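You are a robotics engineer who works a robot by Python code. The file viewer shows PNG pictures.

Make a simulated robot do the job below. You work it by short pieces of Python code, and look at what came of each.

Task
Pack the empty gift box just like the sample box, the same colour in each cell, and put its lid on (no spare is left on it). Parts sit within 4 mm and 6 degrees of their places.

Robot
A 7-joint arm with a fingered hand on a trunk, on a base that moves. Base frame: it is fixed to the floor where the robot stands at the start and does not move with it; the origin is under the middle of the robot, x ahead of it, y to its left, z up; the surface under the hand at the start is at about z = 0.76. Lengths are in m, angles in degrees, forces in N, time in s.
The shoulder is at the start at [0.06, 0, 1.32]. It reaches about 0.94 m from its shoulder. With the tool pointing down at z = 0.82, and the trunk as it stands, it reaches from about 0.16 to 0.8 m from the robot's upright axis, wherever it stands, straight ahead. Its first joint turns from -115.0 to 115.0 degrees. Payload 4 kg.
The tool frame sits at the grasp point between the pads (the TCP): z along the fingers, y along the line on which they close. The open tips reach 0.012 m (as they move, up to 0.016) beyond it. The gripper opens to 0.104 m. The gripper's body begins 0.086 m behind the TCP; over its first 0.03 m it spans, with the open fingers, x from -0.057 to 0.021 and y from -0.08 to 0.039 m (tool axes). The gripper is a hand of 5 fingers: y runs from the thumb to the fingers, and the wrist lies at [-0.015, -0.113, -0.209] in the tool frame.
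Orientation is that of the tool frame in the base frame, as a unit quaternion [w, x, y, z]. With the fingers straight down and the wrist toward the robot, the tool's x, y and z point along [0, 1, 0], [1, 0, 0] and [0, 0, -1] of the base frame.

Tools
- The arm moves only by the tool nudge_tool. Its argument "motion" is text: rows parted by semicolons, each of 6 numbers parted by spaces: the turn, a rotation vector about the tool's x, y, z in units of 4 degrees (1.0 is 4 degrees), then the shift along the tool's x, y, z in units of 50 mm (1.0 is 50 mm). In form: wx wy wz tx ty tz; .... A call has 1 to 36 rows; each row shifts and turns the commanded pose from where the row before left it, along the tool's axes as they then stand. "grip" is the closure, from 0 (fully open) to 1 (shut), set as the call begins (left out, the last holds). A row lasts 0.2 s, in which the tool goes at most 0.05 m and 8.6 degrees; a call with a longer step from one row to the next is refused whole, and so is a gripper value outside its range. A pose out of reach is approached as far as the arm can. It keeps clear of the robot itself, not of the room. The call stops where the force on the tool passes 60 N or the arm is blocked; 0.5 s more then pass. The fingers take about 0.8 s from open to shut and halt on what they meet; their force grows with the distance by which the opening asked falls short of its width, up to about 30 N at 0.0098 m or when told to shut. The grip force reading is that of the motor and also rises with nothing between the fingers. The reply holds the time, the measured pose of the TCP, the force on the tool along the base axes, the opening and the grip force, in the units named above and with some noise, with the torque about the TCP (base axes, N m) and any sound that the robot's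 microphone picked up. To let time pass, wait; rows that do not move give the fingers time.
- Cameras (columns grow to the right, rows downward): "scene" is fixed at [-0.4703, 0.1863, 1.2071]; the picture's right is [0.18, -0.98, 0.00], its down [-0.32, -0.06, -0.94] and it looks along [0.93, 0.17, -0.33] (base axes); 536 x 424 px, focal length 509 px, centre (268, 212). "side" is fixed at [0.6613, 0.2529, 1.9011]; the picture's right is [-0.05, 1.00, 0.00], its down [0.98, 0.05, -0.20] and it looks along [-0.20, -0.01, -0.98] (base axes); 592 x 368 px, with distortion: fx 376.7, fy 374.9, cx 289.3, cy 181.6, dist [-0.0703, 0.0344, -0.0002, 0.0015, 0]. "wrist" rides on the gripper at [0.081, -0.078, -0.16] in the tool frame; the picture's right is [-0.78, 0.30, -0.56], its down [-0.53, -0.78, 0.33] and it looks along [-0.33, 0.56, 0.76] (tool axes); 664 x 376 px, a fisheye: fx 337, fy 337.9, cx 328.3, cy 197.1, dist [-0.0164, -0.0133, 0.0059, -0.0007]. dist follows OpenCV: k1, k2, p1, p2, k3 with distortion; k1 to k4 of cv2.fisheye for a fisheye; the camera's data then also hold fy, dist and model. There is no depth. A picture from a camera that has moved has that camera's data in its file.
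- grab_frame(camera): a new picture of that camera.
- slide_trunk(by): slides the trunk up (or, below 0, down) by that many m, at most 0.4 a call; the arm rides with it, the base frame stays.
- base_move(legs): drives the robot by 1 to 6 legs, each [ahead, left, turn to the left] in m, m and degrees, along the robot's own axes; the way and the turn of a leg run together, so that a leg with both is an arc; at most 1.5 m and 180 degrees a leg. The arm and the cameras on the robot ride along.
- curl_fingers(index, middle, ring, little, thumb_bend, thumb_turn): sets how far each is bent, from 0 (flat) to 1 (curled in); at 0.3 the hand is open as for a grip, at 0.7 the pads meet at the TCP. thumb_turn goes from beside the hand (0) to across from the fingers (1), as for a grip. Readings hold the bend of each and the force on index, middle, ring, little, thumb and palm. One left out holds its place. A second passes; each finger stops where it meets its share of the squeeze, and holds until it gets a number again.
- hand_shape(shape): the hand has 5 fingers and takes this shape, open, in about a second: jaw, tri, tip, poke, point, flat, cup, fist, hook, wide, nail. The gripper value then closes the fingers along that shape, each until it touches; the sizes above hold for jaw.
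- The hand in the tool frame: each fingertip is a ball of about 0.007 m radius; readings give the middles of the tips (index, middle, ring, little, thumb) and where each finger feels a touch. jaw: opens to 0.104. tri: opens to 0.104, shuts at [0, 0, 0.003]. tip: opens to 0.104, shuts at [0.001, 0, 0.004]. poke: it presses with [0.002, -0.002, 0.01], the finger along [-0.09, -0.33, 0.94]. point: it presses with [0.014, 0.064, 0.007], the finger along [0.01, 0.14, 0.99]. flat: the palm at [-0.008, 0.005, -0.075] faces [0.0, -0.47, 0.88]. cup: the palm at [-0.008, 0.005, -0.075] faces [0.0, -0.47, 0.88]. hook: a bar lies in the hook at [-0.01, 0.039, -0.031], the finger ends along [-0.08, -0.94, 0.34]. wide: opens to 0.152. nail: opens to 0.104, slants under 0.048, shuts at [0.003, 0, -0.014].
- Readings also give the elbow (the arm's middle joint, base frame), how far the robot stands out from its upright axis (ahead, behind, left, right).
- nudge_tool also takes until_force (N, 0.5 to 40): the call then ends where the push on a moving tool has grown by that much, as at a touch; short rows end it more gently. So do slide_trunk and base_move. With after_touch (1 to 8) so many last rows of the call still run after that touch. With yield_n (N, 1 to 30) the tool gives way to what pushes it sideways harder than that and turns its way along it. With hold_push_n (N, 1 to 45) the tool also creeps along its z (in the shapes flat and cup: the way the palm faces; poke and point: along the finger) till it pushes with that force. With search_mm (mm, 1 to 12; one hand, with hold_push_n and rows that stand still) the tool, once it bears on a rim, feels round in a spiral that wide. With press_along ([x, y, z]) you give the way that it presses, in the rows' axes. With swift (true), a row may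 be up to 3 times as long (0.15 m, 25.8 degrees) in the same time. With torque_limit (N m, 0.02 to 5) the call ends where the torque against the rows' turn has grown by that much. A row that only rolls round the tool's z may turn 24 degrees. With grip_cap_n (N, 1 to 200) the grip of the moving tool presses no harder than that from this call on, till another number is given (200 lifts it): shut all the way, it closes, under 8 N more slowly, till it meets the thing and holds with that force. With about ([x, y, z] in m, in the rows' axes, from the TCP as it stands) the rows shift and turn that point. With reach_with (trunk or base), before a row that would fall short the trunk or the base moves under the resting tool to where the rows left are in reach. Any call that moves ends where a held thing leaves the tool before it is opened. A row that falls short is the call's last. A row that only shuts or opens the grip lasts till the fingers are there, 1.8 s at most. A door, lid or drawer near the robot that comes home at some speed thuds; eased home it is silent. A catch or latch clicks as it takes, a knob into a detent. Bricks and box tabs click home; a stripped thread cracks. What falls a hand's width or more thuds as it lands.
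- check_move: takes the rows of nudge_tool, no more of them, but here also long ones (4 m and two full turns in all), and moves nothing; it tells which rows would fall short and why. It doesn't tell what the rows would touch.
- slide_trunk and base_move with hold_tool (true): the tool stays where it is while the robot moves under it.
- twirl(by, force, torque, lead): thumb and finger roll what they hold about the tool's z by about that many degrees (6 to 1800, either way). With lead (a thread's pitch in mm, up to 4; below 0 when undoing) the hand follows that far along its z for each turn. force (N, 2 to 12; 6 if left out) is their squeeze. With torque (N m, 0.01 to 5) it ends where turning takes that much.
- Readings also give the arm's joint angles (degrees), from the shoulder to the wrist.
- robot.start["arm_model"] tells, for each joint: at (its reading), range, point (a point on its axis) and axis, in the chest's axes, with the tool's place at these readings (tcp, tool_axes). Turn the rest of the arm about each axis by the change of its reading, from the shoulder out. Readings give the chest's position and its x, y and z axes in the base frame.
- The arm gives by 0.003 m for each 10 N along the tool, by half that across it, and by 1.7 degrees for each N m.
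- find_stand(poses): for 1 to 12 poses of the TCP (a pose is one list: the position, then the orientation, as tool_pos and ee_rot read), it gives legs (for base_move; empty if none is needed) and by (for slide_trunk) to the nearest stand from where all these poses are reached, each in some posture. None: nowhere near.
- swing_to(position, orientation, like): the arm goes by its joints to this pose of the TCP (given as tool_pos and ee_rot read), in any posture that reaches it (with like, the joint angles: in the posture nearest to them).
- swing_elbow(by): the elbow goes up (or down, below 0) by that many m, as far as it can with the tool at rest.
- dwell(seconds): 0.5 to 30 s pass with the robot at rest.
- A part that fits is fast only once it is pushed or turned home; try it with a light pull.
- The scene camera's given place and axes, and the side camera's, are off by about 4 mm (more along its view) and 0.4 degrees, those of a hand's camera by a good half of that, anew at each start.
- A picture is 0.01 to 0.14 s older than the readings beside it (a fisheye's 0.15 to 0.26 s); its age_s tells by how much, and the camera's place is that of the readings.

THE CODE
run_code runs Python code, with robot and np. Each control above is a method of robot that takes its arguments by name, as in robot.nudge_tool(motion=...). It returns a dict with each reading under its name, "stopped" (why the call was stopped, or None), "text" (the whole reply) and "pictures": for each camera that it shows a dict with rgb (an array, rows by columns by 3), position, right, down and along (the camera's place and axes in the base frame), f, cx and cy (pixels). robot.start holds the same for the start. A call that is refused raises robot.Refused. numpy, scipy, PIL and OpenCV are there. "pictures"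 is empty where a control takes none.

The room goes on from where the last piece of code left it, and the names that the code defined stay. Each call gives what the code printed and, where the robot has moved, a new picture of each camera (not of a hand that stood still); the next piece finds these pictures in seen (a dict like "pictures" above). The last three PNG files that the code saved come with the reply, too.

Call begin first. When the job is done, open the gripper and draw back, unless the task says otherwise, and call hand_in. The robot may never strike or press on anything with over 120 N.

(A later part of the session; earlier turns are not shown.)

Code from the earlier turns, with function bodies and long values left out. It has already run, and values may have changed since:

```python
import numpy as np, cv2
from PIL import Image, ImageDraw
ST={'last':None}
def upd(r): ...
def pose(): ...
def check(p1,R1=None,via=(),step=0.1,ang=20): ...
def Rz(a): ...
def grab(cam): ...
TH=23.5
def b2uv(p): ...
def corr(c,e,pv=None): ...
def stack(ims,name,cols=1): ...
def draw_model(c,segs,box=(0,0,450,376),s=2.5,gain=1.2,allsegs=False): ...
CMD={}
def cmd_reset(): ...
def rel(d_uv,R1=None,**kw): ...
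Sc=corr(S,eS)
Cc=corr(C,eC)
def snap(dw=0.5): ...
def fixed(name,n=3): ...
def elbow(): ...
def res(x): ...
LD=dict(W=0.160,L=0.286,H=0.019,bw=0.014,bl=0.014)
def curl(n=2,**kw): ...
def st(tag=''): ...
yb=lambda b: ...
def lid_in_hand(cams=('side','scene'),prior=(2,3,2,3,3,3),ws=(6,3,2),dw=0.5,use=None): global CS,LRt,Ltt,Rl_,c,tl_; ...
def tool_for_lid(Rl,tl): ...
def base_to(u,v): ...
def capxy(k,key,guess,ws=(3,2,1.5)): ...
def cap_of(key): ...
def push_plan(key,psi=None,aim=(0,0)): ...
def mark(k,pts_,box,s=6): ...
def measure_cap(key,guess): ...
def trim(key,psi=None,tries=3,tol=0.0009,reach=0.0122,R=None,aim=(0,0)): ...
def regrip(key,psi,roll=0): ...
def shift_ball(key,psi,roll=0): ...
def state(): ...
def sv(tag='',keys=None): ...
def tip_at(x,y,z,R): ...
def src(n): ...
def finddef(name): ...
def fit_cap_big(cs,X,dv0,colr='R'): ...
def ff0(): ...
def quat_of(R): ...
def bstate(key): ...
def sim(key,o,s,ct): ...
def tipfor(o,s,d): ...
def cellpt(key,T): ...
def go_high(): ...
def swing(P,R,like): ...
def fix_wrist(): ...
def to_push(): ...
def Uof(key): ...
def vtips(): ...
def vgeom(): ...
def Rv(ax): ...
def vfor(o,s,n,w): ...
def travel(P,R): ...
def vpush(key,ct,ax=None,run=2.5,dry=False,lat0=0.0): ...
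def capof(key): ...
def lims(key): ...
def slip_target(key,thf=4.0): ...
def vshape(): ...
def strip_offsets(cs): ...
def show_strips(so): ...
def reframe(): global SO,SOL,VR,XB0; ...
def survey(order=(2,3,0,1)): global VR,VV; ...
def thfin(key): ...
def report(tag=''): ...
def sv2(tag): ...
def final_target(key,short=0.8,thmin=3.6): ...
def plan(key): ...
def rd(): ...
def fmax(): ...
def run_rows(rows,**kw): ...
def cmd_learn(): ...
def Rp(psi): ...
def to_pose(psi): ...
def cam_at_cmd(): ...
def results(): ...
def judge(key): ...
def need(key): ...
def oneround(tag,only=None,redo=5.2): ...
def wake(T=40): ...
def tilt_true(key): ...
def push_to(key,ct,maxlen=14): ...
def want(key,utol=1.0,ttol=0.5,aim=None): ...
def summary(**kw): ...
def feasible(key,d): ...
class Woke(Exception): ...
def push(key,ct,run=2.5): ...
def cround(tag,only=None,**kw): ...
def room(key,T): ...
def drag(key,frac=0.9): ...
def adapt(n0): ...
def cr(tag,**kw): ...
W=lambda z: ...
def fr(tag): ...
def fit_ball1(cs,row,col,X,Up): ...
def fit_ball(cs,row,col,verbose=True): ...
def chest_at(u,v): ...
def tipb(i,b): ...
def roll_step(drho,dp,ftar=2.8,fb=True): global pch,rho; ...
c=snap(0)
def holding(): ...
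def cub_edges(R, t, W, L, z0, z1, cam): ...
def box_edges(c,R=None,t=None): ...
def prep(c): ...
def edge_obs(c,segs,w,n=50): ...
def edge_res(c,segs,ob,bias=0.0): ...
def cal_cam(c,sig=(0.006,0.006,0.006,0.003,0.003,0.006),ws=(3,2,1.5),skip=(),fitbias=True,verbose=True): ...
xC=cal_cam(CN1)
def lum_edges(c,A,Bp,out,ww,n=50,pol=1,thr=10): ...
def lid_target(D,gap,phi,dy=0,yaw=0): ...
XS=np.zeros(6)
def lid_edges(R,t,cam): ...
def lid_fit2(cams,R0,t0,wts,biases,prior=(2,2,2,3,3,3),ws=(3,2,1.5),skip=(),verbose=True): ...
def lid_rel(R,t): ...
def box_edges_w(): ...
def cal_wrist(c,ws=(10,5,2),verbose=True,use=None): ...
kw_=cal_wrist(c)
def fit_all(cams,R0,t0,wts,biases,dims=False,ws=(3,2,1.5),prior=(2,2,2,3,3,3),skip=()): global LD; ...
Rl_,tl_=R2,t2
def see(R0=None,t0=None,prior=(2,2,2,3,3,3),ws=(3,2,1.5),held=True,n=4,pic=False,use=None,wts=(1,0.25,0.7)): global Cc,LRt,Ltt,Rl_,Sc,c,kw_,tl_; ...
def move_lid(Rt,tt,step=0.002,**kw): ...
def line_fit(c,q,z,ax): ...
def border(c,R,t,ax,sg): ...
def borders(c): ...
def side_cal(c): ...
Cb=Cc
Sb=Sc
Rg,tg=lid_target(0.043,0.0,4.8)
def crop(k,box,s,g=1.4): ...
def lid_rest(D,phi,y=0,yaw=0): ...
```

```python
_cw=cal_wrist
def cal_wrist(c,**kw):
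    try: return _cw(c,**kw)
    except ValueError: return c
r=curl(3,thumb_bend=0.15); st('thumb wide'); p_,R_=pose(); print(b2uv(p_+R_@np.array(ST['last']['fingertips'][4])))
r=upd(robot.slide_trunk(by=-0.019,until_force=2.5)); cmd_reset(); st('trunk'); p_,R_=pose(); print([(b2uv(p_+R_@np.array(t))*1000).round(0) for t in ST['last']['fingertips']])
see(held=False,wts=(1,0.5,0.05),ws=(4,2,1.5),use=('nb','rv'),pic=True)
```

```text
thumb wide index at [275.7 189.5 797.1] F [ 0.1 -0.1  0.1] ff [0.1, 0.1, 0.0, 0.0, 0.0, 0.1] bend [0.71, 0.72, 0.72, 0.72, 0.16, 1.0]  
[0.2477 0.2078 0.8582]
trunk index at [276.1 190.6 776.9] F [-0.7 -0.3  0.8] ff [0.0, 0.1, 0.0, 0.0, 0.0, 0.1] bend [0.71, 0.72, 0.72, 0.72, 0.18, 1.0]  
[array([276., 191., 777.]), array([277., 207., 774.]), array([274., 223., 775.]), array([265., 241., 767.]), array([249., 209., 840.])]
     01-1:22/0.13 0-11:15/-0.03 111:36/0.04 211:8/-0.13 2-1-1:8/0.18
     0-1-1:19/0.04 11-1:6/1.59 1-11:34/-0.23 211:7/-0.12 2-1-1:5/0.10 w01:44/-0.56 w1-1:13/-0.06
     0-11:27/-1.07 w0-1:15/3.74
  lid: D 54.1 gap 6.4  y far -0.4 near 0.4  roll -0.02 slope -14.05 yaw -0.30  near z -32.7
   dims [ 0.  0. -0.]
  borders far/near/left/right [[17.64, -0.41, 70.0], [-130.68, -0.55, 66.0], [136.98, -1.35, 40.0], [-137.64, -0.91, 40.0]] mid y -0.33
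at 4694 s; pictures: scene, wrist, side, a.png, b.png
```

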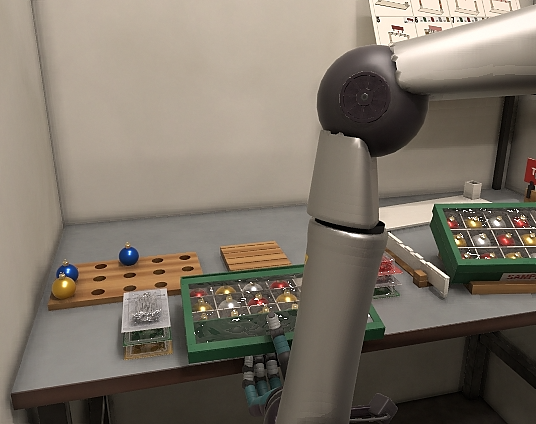

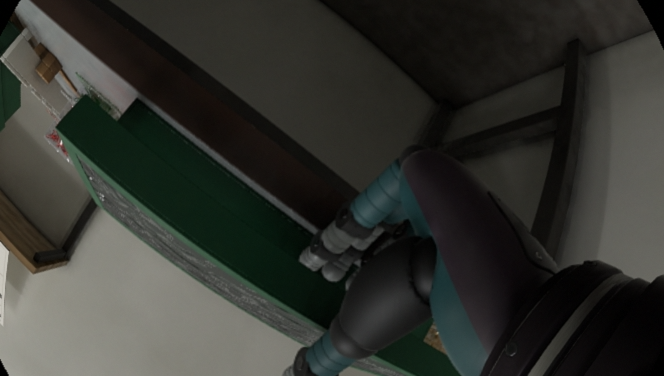

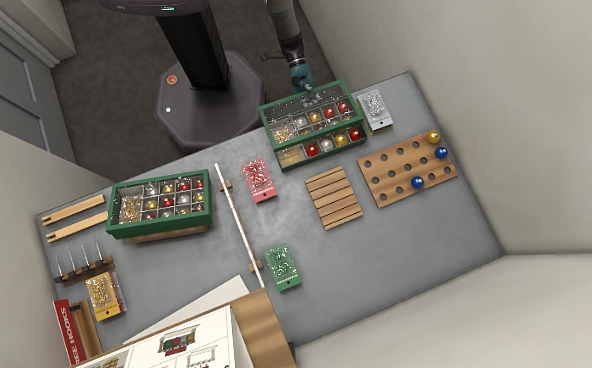

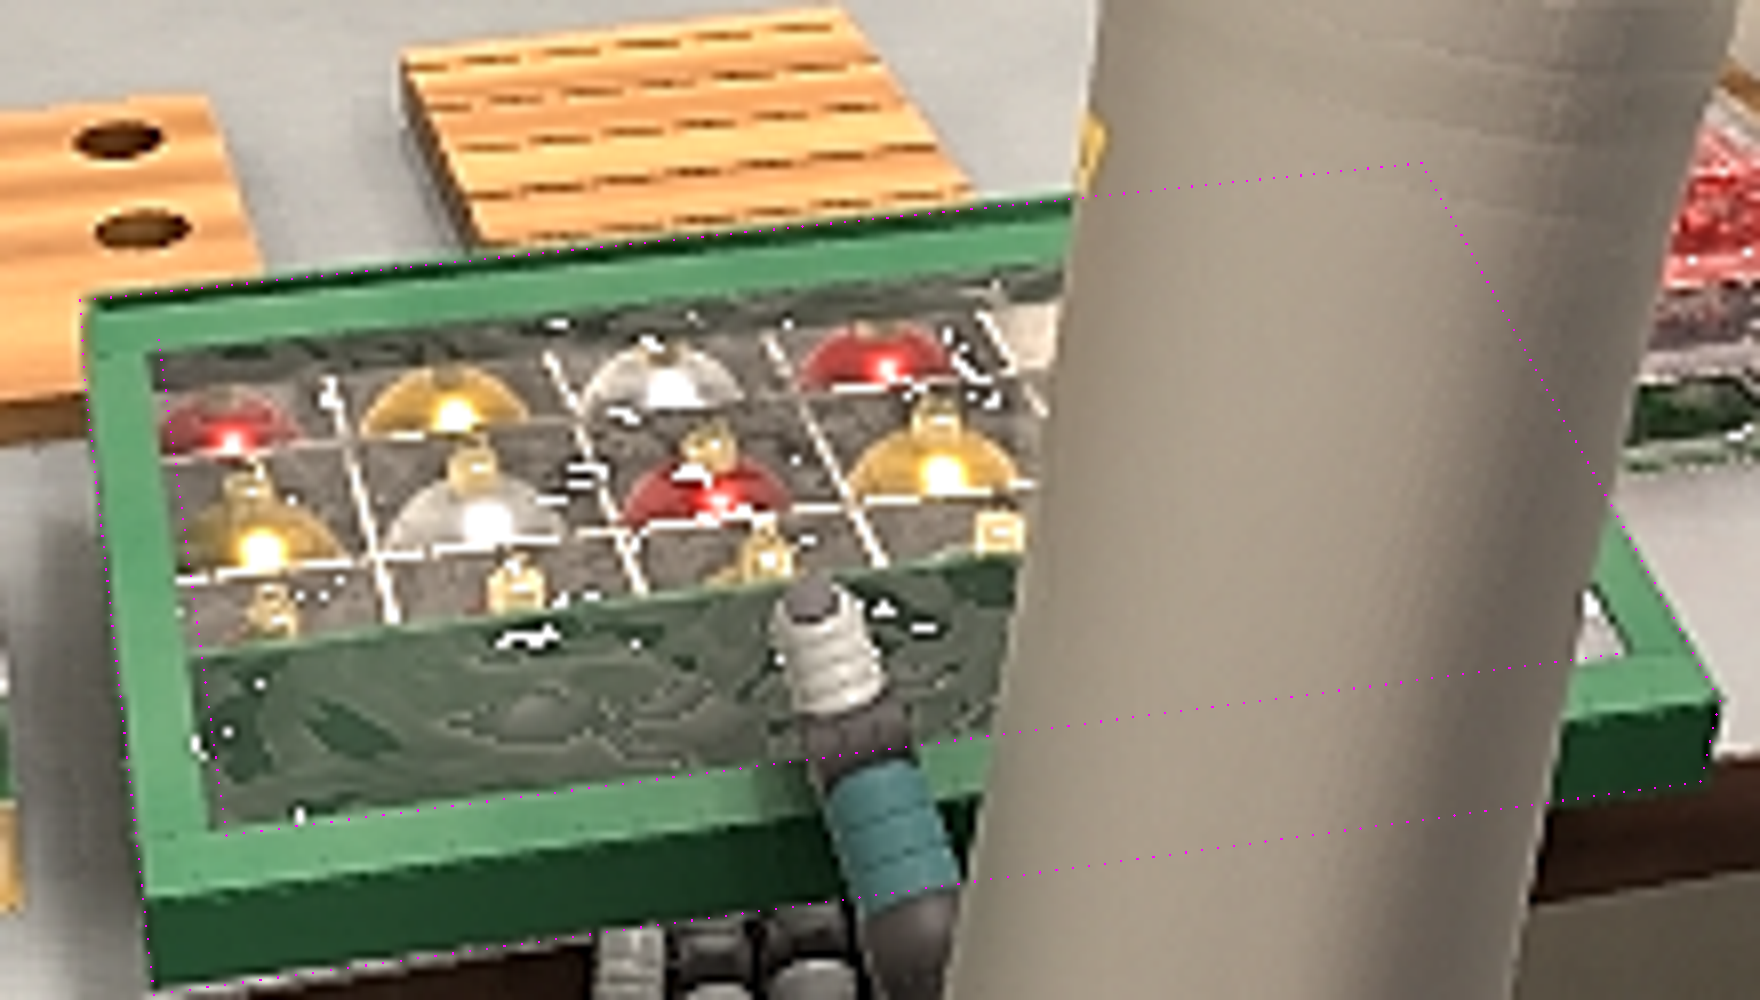

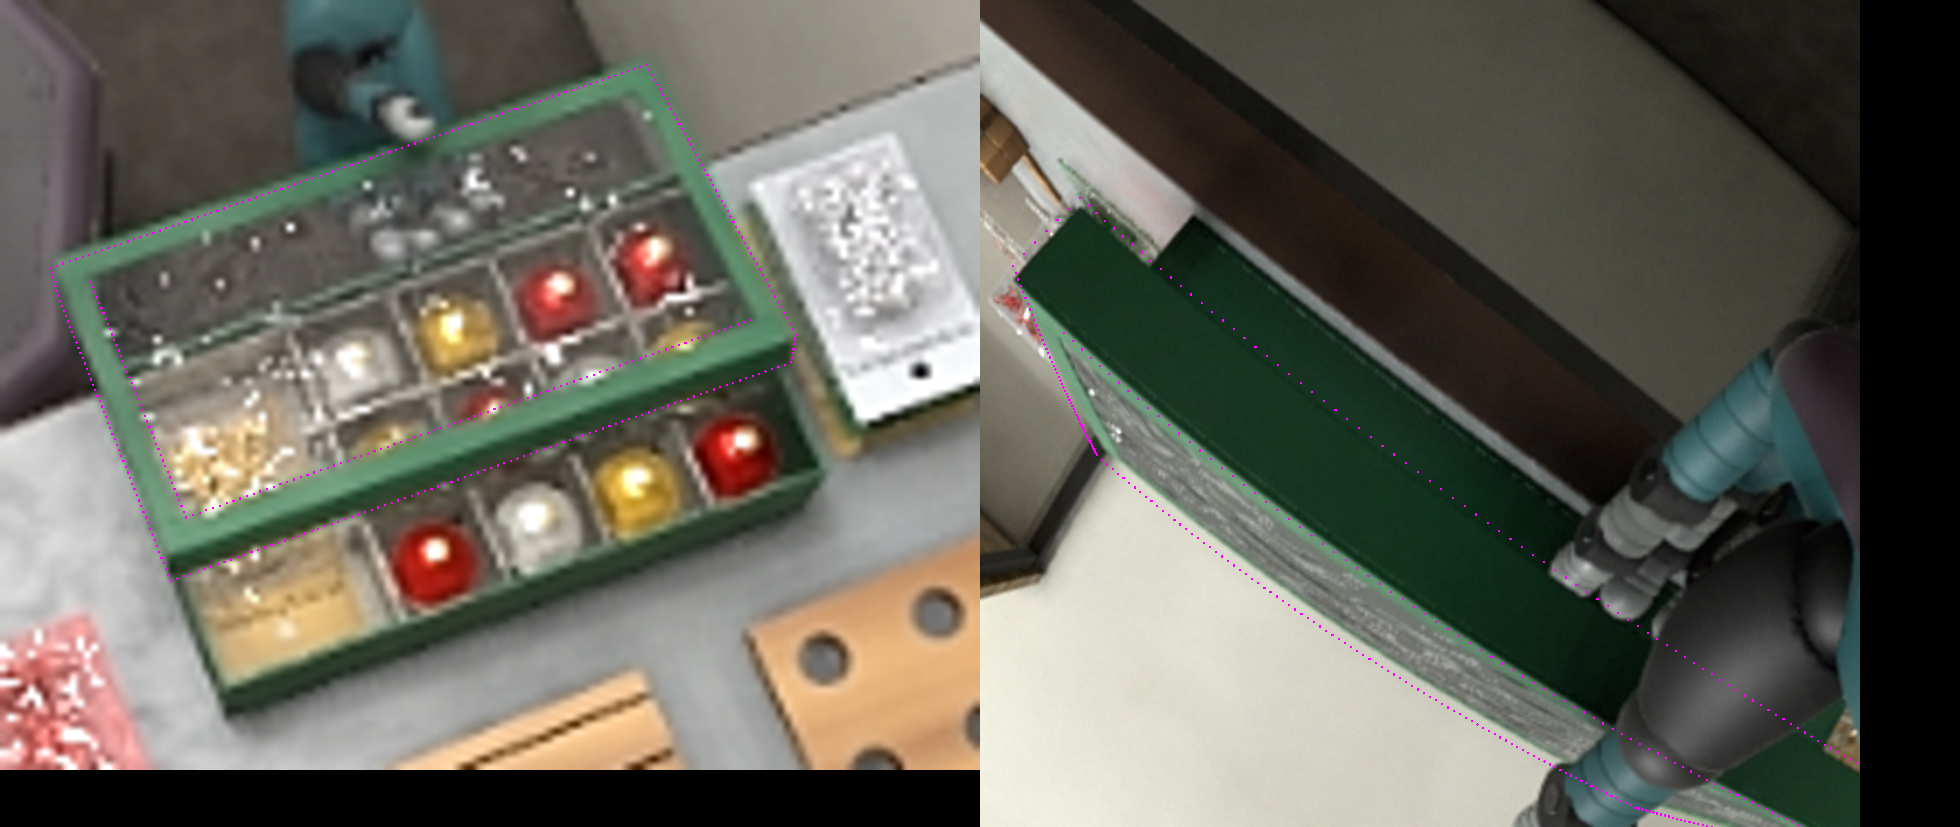

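```python
import inspect
for n in ['goto','rel','safe_goto','check','Rscoop','tip_pose','curl','see','lid_rest','lid_target','snap','crop','stack','fixed','st','upd','pose','show','setgrip','cmd_reset']:
    try:
        print(finddef(n))
    except Exception as e:
        print(n,'ERR',e)
```

```text
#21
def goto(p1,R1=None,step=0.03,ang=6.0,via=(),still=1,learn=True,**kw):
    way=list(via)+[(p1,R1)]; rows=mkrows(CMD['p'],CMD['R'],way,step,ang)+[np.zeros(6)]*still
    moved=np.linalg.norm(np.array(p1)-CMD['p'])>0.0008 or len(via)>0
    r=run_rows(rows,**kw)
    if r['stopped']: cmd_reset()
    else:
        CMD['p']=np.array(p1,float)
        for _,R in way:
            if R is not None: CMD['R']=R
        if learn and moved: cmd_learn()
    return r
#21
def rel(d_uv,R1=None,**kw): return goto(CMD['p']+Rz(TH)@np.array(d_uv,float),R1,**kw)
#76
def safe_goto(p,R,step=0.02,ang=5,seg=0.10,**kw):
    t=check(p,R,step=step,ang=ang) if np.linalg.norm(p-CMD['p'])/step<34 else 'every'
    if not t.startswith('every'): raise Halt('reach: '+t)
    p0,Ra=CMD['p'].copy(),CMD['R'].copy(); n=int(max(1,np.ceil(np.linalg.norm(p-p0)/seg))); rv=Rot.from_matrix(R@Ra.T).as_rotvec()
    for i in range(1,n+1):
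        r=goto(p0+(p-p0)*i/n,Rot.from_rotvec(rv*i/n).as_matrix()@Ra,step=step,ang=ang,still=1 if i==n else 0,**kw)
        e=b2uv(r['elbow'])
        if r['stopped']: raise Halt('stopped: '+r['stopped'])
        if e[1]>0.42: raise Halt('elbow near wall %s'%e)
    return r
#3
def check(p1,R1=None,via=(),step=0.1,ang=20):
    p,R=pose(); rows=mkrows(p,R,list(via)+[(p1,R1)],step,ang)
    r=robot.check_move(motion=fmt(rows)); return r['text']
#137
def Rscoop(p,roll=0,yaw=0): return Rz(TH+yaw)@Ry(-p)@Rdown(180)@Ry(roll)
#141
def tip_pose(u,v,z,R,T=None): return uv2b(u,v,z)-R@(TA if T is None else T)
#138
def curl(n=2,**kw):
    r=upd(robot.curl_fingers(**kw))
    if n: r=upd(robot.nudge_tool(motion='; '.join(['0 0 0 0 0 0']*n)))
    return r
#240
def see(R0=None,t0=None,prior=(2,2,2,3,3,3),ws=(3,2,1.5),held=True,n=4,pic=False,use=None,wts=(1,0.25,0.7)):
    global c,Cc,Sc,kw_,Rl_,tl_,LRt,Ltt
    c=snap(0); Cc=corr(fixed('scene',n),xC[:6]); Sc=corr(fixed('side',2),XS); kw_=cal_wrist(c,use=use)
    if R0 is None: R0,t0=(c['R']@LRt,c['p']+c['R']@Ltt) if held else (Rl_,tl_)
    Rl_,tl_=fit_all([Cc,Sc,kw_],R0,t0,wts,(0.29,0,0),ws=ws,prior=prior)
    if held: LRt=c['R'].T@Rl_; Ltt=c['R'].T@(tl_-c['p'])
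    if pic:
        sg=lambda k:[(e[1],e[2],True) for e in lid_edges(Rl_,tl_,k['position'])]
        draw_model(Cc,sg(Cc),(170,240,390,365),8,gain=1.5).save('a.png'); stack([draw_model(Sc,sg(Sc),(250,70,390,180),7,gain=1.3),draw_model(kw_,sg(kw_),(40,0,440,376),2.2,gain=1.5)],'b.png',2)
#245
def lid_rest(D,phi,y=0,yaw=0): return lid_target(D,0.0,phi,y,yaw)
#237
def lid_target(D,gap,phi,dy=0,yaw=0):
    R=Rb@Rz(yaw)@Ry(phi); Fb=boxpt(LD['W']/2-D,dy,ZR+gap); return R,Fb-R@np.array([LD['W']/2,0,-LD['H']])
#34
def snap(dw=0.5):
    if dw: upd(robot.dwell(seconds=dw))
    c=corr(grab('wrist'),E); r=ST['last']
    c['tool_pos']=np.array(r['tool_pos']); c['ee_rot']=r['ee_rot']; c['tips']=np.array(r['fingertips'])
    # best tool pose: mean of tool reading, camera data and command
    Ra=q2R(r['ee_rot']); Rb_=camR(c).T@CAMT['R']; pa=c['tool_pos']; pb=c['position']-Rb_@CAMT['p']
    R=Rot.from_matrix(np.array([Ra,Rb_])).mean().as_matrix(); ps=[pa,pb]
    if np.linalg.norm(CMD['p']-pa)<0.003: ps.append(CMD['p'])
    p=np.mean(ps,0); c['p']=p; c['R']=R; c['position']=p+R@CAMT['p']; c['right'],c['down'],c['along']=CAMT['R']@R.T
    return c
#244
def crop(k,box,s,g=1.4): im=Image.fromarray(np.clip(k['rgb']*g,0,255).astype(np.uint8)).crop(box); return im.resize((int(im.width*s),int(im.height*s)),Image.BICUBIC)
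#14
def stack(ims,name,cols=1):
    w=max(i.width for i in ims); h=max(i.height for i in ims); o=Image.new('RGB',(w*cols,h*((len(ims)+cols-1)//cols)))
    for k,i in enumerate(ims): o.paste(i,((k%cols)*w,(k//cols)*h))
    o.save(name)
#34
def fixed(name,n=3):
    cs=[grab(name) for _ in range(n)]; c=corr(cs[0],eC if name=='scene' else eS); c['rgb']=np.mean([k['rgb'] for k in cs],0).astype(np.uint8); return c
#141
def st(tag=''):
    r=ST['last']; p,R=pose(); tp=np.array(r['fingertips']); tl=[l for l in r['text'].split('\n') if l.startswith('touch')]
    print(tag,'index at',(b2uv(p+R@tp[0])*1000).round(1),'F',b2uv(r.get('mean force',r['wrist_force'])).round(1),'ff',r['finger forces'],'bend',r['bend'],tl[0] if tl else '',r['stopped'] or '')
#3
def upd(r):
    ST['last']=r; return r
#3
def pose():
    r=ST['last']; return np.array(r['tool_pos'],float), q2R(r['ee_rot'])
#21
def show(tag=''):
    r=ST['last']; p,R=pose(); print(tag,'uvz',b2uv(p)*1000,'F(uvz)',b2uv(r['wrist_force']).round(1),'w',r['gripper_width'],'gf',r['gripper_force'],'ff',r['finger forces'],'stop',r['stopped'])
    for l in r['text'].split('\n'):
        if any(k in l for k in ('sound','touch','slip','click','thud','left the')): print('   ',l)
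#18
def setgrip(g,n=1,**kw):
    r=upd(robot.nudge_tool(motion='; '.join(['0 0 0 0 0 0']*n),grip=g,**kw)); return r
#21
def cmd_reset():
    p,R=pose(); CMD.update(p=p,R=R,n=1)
at 4694 s; pictures: none, as the robot has not moved
```

```python
for n in ['fit_all','lid_edges','lid_rel','cal_wrist','draw_model','run_rows','mkrows','cmd_learn','boxpt','inbox']:
    try: print(finddef(n))
    except Exception as e: print(n,'ERR',e)
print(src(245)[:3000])
Cc=corr(fixed('scene',3),xC[:6]); Sc=corr(fixed('side',2),XS); kw=grab('wrist')
crop(Cc,(120,180,440,400),4).save('a.png'); stack([crop(Sc,(220,40,420,200),5),crop(kw,(0,0,664,376),1.5)],'b.png',2)
st()
```

```text
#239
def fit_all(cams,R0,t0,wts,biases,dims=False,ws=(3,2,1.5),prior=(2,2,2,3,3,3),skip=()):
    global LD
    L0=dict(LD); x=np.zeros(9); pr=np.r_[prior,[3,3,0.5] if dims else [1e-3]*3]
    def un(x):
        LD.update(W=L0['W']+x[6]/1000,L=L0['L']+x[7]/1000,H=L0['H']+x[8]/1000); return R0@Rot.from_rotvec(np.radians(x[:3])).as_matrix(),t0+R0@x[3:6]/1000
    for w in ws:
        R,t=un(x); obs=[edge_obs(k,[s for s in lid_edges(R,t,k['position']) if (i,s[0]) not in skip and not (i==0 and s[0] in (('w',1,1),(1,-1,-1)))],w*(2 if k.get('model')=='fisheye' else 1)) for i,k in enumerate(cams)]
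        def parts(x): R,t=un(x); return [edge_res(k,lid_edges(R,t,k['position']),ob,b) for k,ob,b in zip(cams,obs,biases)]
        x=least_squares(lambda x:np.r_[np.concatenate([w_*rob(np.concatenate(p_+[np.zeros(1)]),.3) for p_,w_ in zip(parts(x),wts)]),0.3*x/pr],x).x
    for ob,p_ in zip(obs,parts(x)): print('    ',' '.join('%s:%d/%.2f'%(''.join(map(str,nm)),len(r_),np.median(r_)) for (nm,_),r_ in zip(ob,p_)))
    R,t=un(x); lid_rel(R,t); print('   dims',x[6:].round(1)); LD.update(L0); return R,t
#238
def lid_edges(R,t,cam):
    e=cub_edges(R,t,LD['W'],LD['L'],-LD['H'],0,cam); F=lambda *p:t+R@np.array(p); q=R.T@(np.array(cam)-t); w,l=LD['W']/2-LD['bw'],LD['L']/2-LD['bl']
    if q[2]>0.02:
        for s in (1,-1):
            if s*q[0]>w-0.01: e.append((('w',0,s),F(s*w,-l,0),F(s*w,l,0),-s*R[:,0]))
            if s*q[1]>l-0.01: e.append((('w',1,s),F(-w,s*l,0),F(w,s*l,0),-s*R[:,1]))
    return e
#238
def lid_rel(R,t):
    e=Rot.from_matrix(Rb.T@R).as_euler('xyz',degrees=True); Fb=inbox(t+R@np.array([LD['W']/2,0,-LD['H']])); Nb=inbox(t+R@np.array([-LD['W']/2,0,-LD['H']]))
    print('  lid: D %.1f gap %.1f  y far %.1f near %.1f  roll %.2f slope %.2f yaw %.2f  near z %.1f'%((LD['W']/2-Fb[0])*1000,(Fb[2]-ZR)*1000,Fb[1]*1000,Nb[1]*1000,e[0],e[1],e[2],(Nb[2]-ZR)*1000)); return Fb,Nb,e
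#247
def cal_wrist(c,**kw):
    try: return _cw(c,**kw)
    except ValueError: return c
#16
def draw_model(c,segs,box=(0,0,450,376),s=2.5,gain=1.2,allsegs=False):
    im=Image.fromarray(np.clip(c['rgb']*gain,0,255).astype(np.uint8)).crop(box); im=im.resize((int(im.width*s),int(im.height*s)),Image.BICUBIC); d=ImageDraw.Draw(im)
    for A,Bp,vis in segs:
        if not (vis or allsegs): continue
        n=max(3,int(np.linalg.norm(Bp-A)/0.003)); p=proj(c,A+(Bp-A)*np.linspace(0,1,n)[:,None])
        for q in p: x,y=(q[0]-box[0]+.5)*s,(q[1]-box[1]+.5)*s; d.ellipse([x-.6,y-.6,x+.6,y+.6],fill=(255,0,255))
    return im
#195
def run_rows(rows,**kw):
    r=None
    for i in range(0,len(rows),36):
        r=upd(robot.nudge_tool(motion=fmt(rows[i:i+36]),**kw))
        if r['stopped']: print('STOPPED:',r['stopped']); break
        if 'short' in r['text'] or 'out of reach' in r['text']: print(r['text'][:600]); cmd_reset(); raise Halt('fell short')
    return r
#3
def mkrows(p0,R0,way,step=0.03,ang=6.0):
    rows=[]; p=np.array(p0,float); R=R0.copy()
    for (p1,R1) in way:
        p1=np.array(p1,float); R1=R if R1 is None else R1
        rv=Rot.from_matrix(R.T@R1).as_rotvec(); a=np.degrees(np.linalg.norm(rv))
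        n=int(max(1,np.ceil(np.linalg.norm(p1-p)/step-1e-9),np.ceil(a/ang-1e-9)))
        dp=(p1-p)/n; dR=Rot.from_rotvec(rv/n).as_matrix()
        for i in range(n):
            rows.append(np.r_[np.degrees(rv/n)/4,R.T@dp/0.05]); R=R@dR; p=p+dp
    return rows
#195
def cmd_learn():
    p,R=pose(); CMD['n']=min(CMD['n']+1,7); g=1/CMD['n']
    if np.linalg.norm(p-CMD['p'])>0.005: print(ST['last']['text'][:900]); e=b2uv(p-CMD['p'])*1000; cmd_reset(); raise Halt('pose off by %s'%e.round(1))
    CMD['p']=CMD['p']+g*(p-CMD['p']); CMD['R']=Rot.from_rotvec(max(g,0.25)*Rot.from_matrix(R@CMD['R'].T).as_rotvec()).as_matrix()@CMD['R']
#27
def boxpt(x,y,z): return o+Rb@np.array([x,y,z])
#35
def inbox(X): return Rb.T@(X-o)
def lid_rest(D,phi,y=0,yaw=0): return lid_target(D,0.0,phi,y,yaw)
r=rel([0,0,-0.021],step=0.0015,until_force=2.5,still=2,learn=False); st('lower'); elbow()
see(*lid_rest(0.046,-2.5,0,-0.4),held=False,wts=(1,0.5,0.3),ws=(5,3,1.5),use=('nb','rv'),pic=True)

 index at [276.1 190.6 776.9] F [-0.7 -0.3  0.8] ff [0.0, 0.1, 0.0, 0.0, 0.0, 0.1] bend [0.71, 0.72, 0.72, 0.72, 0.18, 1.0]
at 4694 s; pictures: a.png, b.png
```

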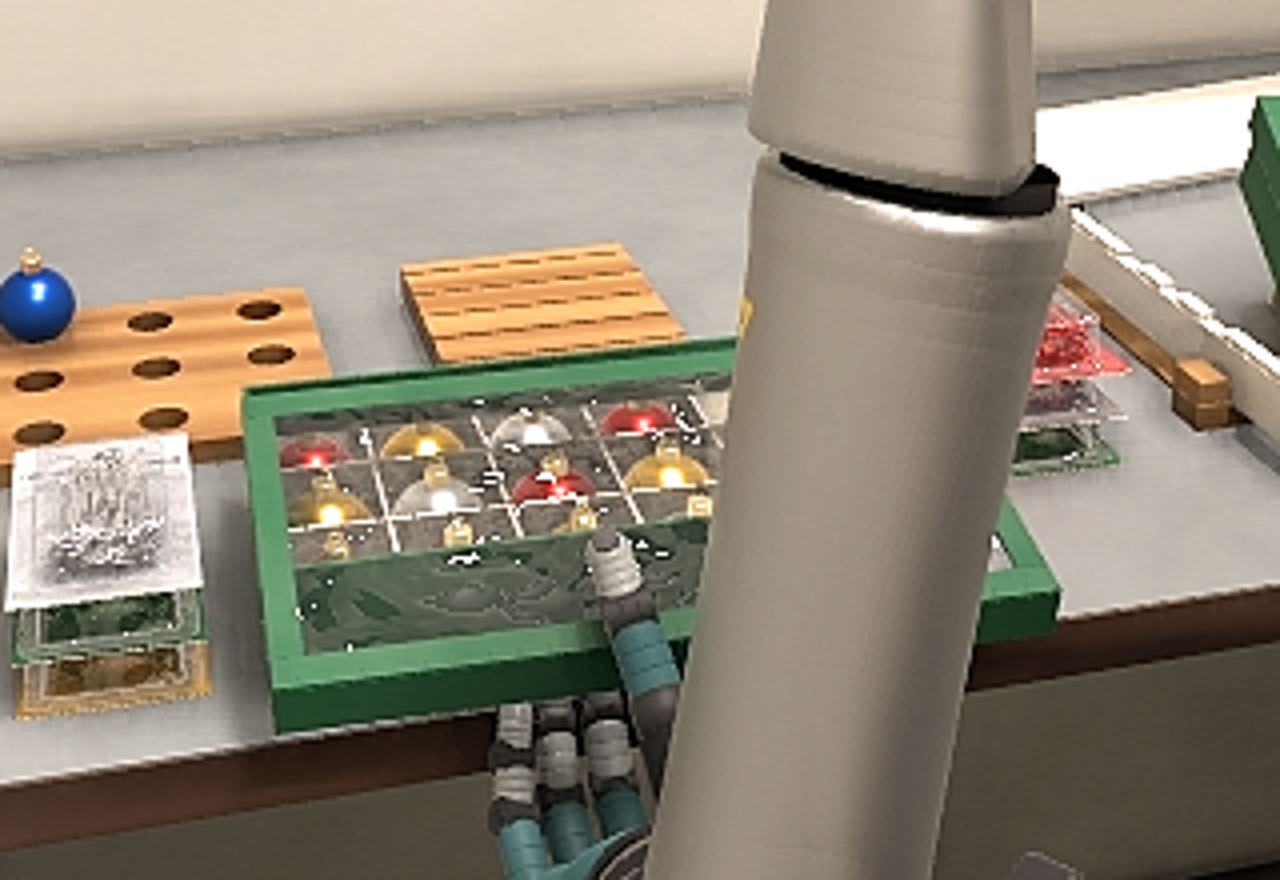

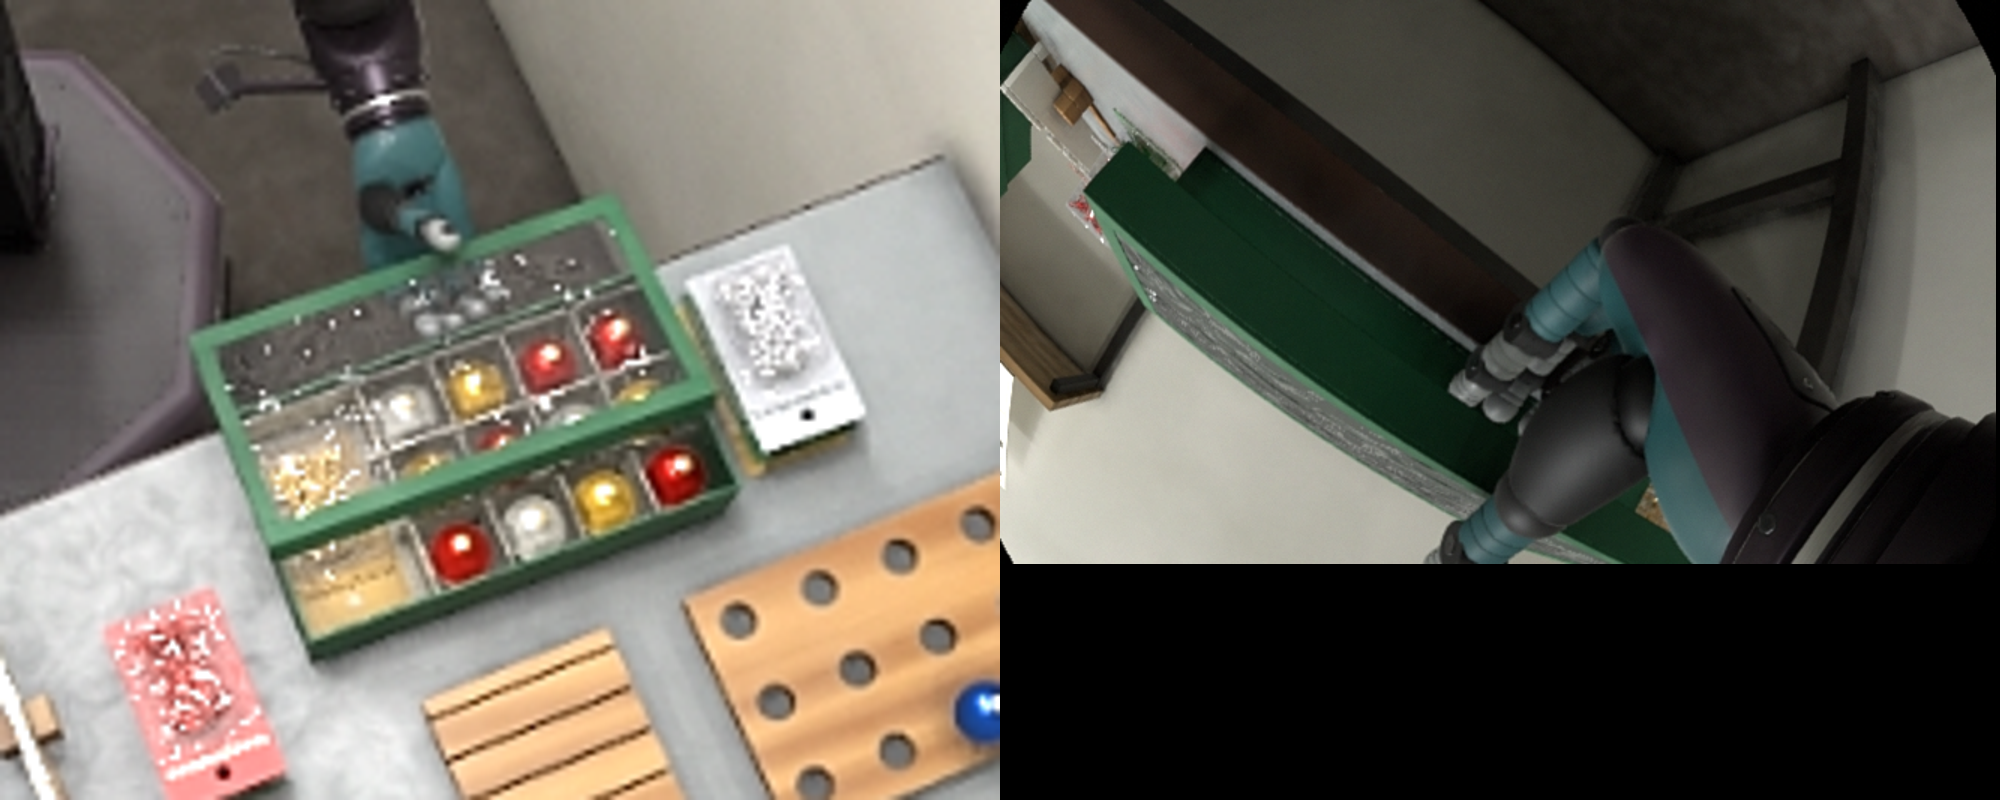

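```python
def see2(R0=None,t0=None,prior=(2,2,2,3,3,3),ws=(3,2,1.5),n=4,pic=False,use=('nb','rv'),wts=(1,0.5,0.3),skip=((0,(1,1,1)),)):
    global c,Cc,Sc,kw_,Rl_,tl_
    c=snap(0); Cc=corr(fixed('scene',n),xC[:6]); Sc=corr(fixed('side',2),XS); kw_=cal_wrist(c,use=use)
    if R0 is None: R0,t0=Rl_,tl_
    Rl_,tl_=fit_all([Cc,Sc,kw_],R0,t0,wts,(0.29,0,0),ws=ws,prior=prior,skip=skip)
    if pic:
        sg=lambda k:[(e[1],e[2],True) for e in lid_edges(Rl_,tl_,k['position'])]
        draw_model(Cc,sg(Cc),(170,240,390,365),8,gain=1.5).save('a.png'); stack([draw_model(Sc,sg(Sc),(250,70,390,180),7,gain=1.3),draw_model(kw_,sg(kw_),(0,0,664,376),1.5,gain=1.8)],'b.png',2)
see2(*lid_rest(0.050,-11,0,-0.3),pic=True)
print(Rl_.shape, b2uv(tl_+Rl_@np.array([-LD['W']/2,0,-LD['H']]))*1000,b2uv(tl_+Rl_@np.array([-LD['W']/2,0,0]))*1000)
p,R=pose()
for d in ([-0.015,0,-0.006],[-0.045,0,-0.006],[-0.055,0,-0.006]):
    print(d,check(p+Rz(TH)@np.array(d),step=0.01))
print(ST['last']['text'])
```

```text
01-1:23/-0.07 0-11:16/0.03 211:8/0.02 2-1-1:8/-0.01 w0-1:6/0.13
     011:28/0.07 0-1-1:19/-0.00 11-1:6/0.78 1-11:36/-0.37 211:8/0.06 2-1-1:5/-0.11 w01:47/-0.24 w1-1:12/-0.09
     011:7/-1.54 0-11:30/-0.22 111:27/0.21 w0-1:17/-0.14
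  lid: D 55.1 gap 2.1  y far -0.5 near 1.5  roll 0.48 slope -11.46 yaw -0.70  near z -30.0
   dims [-0.  0. -0.]
(3, 3) [242.0932 183.9328 786.9461] [237.9    183.8183 807.6249]
[-0.015, 0, -0.006] every row is in reach
fingertips at the last pose, as now bent (base frame): [[0.164, 0.278, 0.77], [0.157, 0.292, 0.768], [0.147, 0.307, 0.769], [0.133, 0.319, 0.761], [0.13, 0.283, 0.833]]
[-0.045, 0, -0.006] every row is in reach
fingertips at the last pose, as now bent (base frame): [[0.136, 0.266, 0.77], [0.13, 0.281, 0.768], [0.12, 0.295, 0.768], [0.105, 0.307, 0.761], [0.103, 0.272, 0.833]]
[-0.055, 0, -0.006] every row is in reach
fingertips at the last pose, as now bent (base frame): [[0.127, 0.262, 0.77], [0.12, 0.277, 0.768], [0.11, 0.291, 0.769], [0.096, 0.303, 0.761], [0.094, 0.268, 0.833]]
time: 4693.5
tool_pos: [0.1732, 0.2897, 0.7751]
ee_rot: [0.663, -0.493, 0.301, -0.476]
wrist_force: [-0.5, -0.5, 0.8]
torque: [-0.02, 0.02, -0.01]
gripper_width: 0.0559
gripper_force: 0.1
shape: fingers
bend: [0.71, 0.72, 0.72, 0.72, 0.18, 1.0]
finger forces: [0.0, 0.1, 0.0, 0.0, 0.0, 0.1]
fingertips: [[0.0061, -0.0006, 0.0023], [-0.0106, 0.0013, 0.0019], [-0.0264, -0.0019, -0.0002], [-0.0443, 0.001, -0.0117], [-0.0073, -0.0702, -0.0025]]
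joint angles: [-85.0, 106.3, 12.0, 67.6, -116.5, 80.1, -14.7]
elbow: [0.0101, 0.1707, 1.1526]
trunk travel left (down, up): [-0.831, 0.159]
robot x, y, heading: [-0.0764, -0.1616, 0.3]
stands out: [0.276, 0.276, 0.497, 0.276]
chest position: [-0.0775, -0.158, 1.2527]
chest axes: [[1.0, 0.0027, -0.0001], [-0.0027, 1.0, -0.0025], [0.0001, 0.0025, 1.0]]
stops so far: 1
at 4694 s; pictures: scene, wrist, side, a.png, b.png
```

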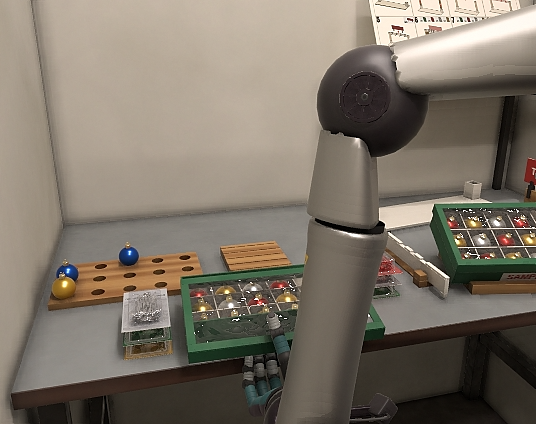

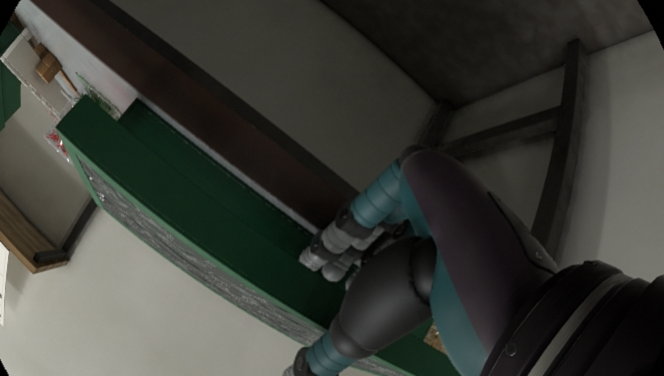

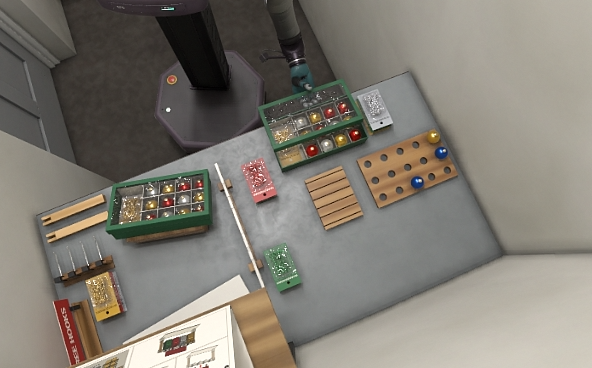

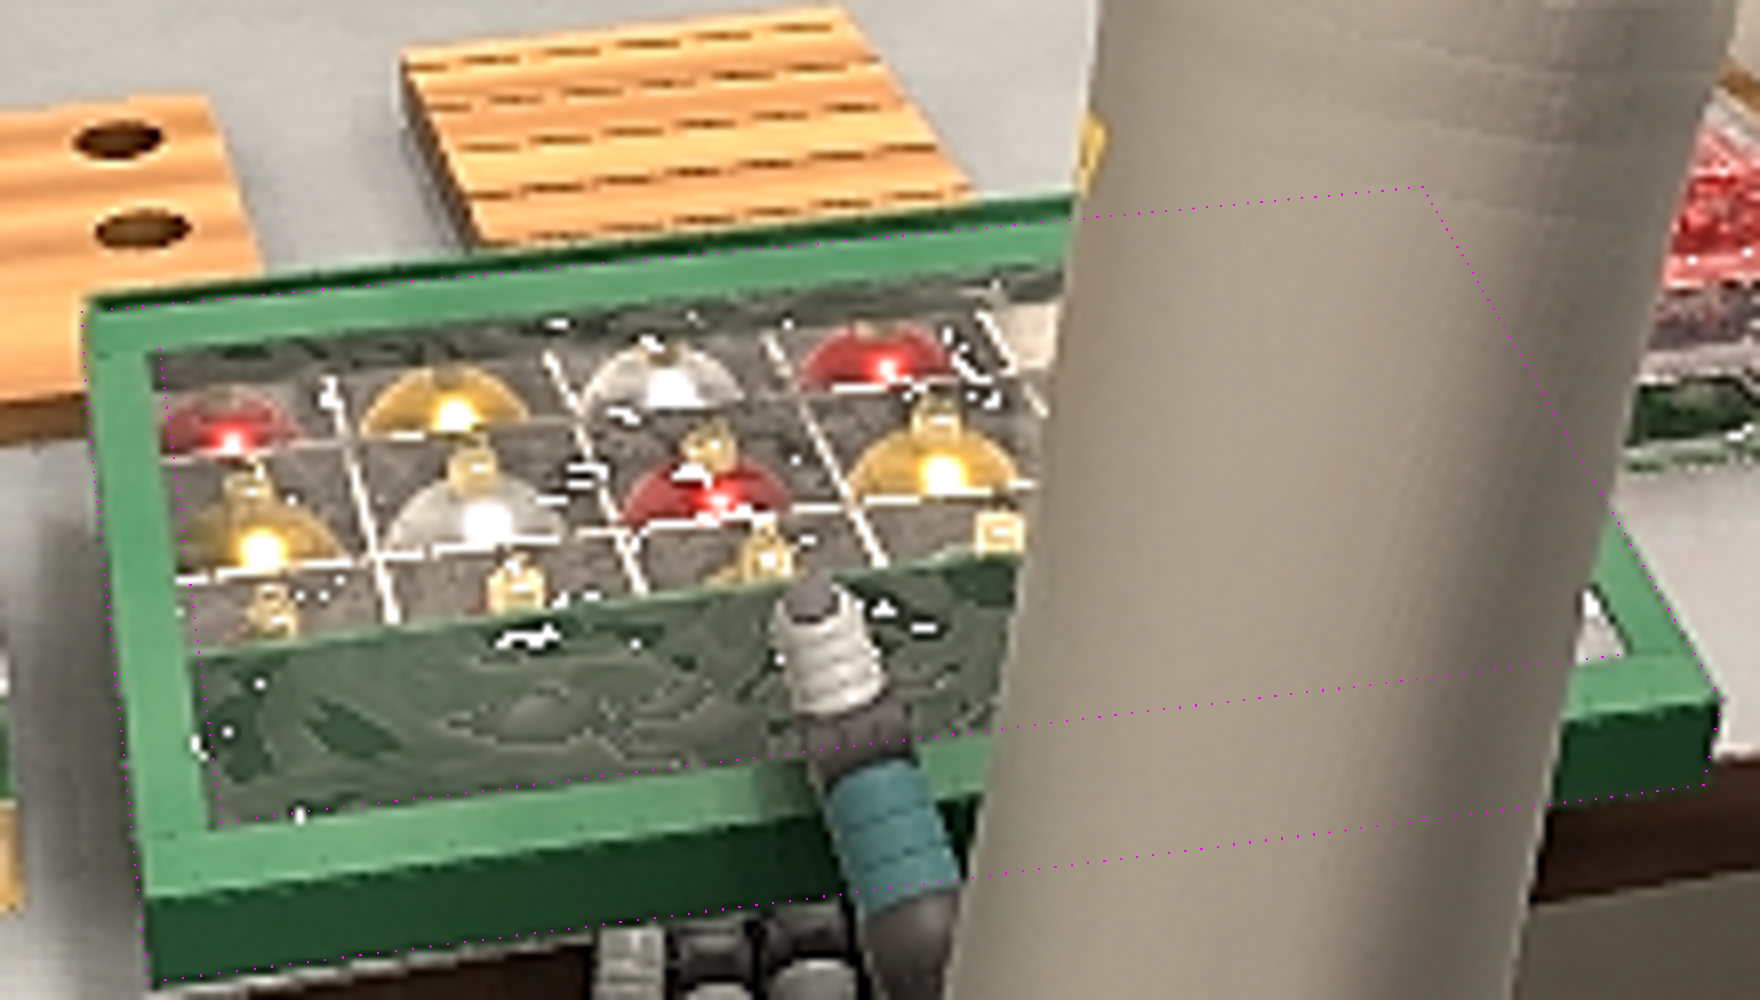

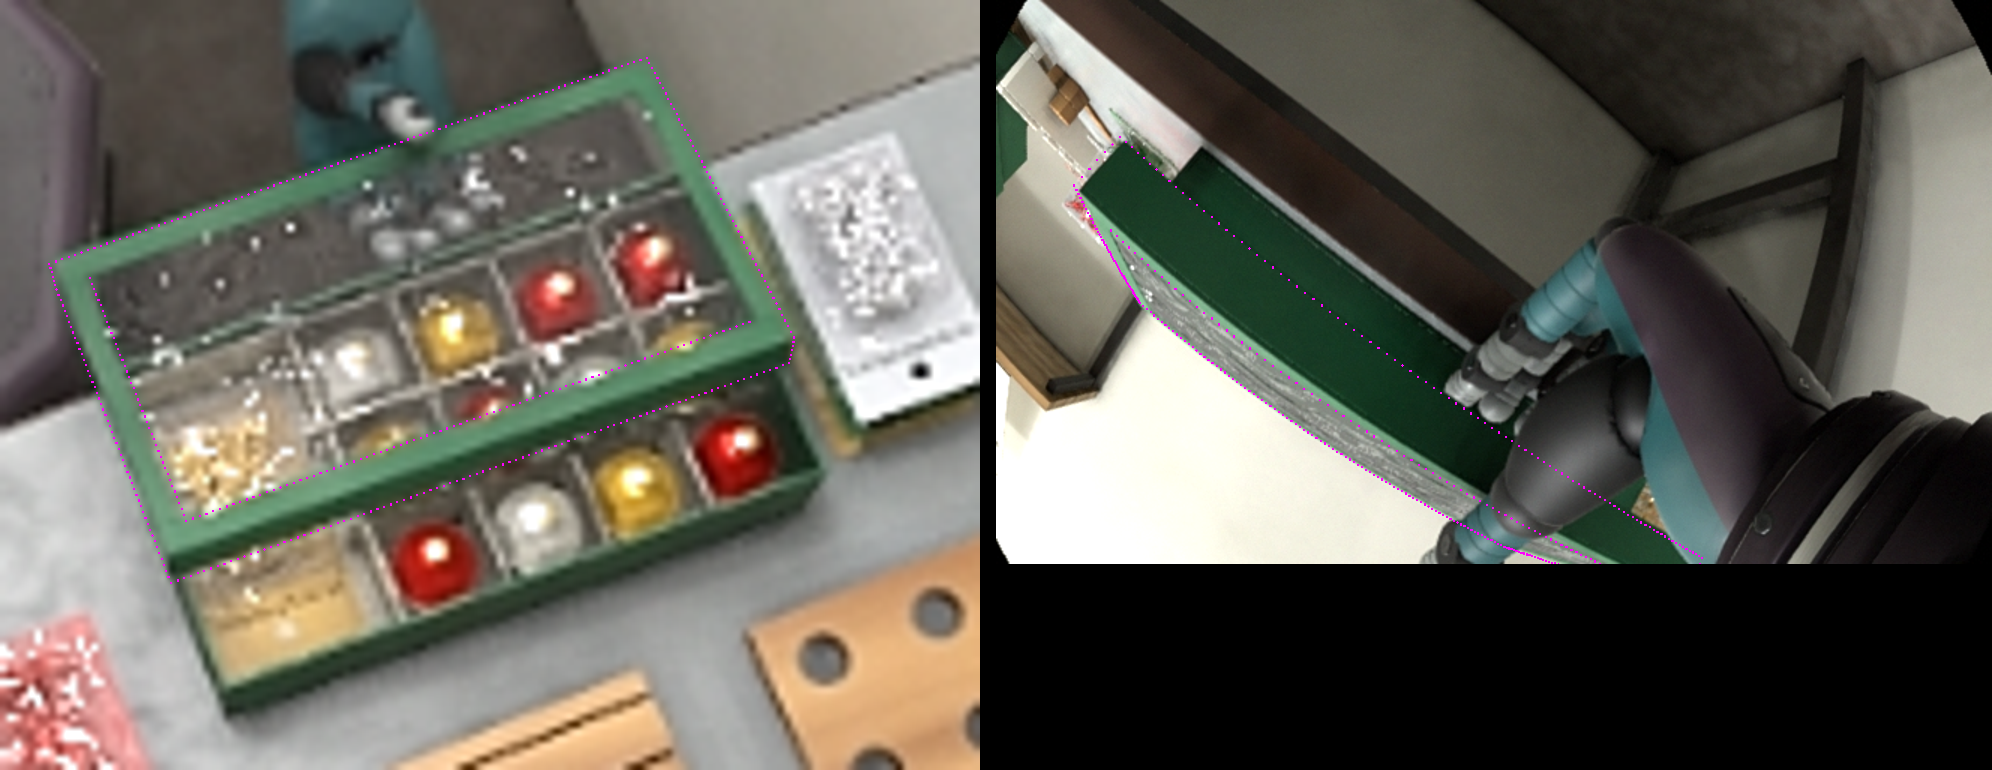

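```python
cmd_reset()
r=rel([-0.014,0,-0.007],step=0.003,still=1); st('1')
r=rel([-0.016,0,-0.002],step=0.004,still=1); st('2')
r=rel([-0.028,0,0],step=0.004,still=2); st('3')
see2(pic=False)
crop(Cc,(120,180,440,420),4).save('a.png'); stack([crop(Sc,(220,40,420,200),5),crop(kw_,(0,0,664,376),1.5,2)],'b.png',2)
```

```text
1 index at [263.9 189.9 770.5] F [ 0.5  0.3 -0.1] ff [0.1, 0.0, 0.1, 0.0, 0.0, 0.0] bend [0.71, 0.72, 0.72, 0.72, 0.17, 1.0]  
time: 4695.9
tool_pos: [0.1549, 0.2827, 0.7672]
ee_rot: [0.663, -0.493, 0.301, -0.476]
wrist_force: [0.6, -0.7, -0.7]
torque: [0.02, 0.02, 0.01]
gripper_width: 0.0562
gripper_force: 0.0
shape: fingers
bend: [0.71, 0.72, 0.72, 0.72, 0.16, 1.0]
finger forces: [0.0, 0.0, 0.0, 0.1, 0.0, 0.0]
fingertips: [[0.0061, -0.0006, 0.0023], [-0.0106, 0.0013, 0.0019], [-0.0264, -0.0019, -0.0002], [-0.0443, 0.001, -0.0117], [-0.0076, -0.0702, -0.0039]]
joint angles: [-94.0, 106.3, 4.7, 67.3, -105.5, 75.0, -11.6]
elbow: [-0.0381, 0.1747, 1.1523]
out of reach, approached as far as the arm can: row 4 (row 4: the
Traceback (most recent call last):
  File "code251", line 4, in <module>
    r=rel([-0.016,0,-0.002],step=0.004,still=1); st('2')
  File "code195", line 6, in run_rows
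    if 'short' in r['text'] or 'out of reach' in r['text']: print(r['text'][:600]); cmd_reset(); raise Halt('fell short')
                                                                                                 ^^^^^^^^^^^^^^^^^^^^^^^^
Halt: fell short
at 4696 s; pictures: scene, wrist, side
```

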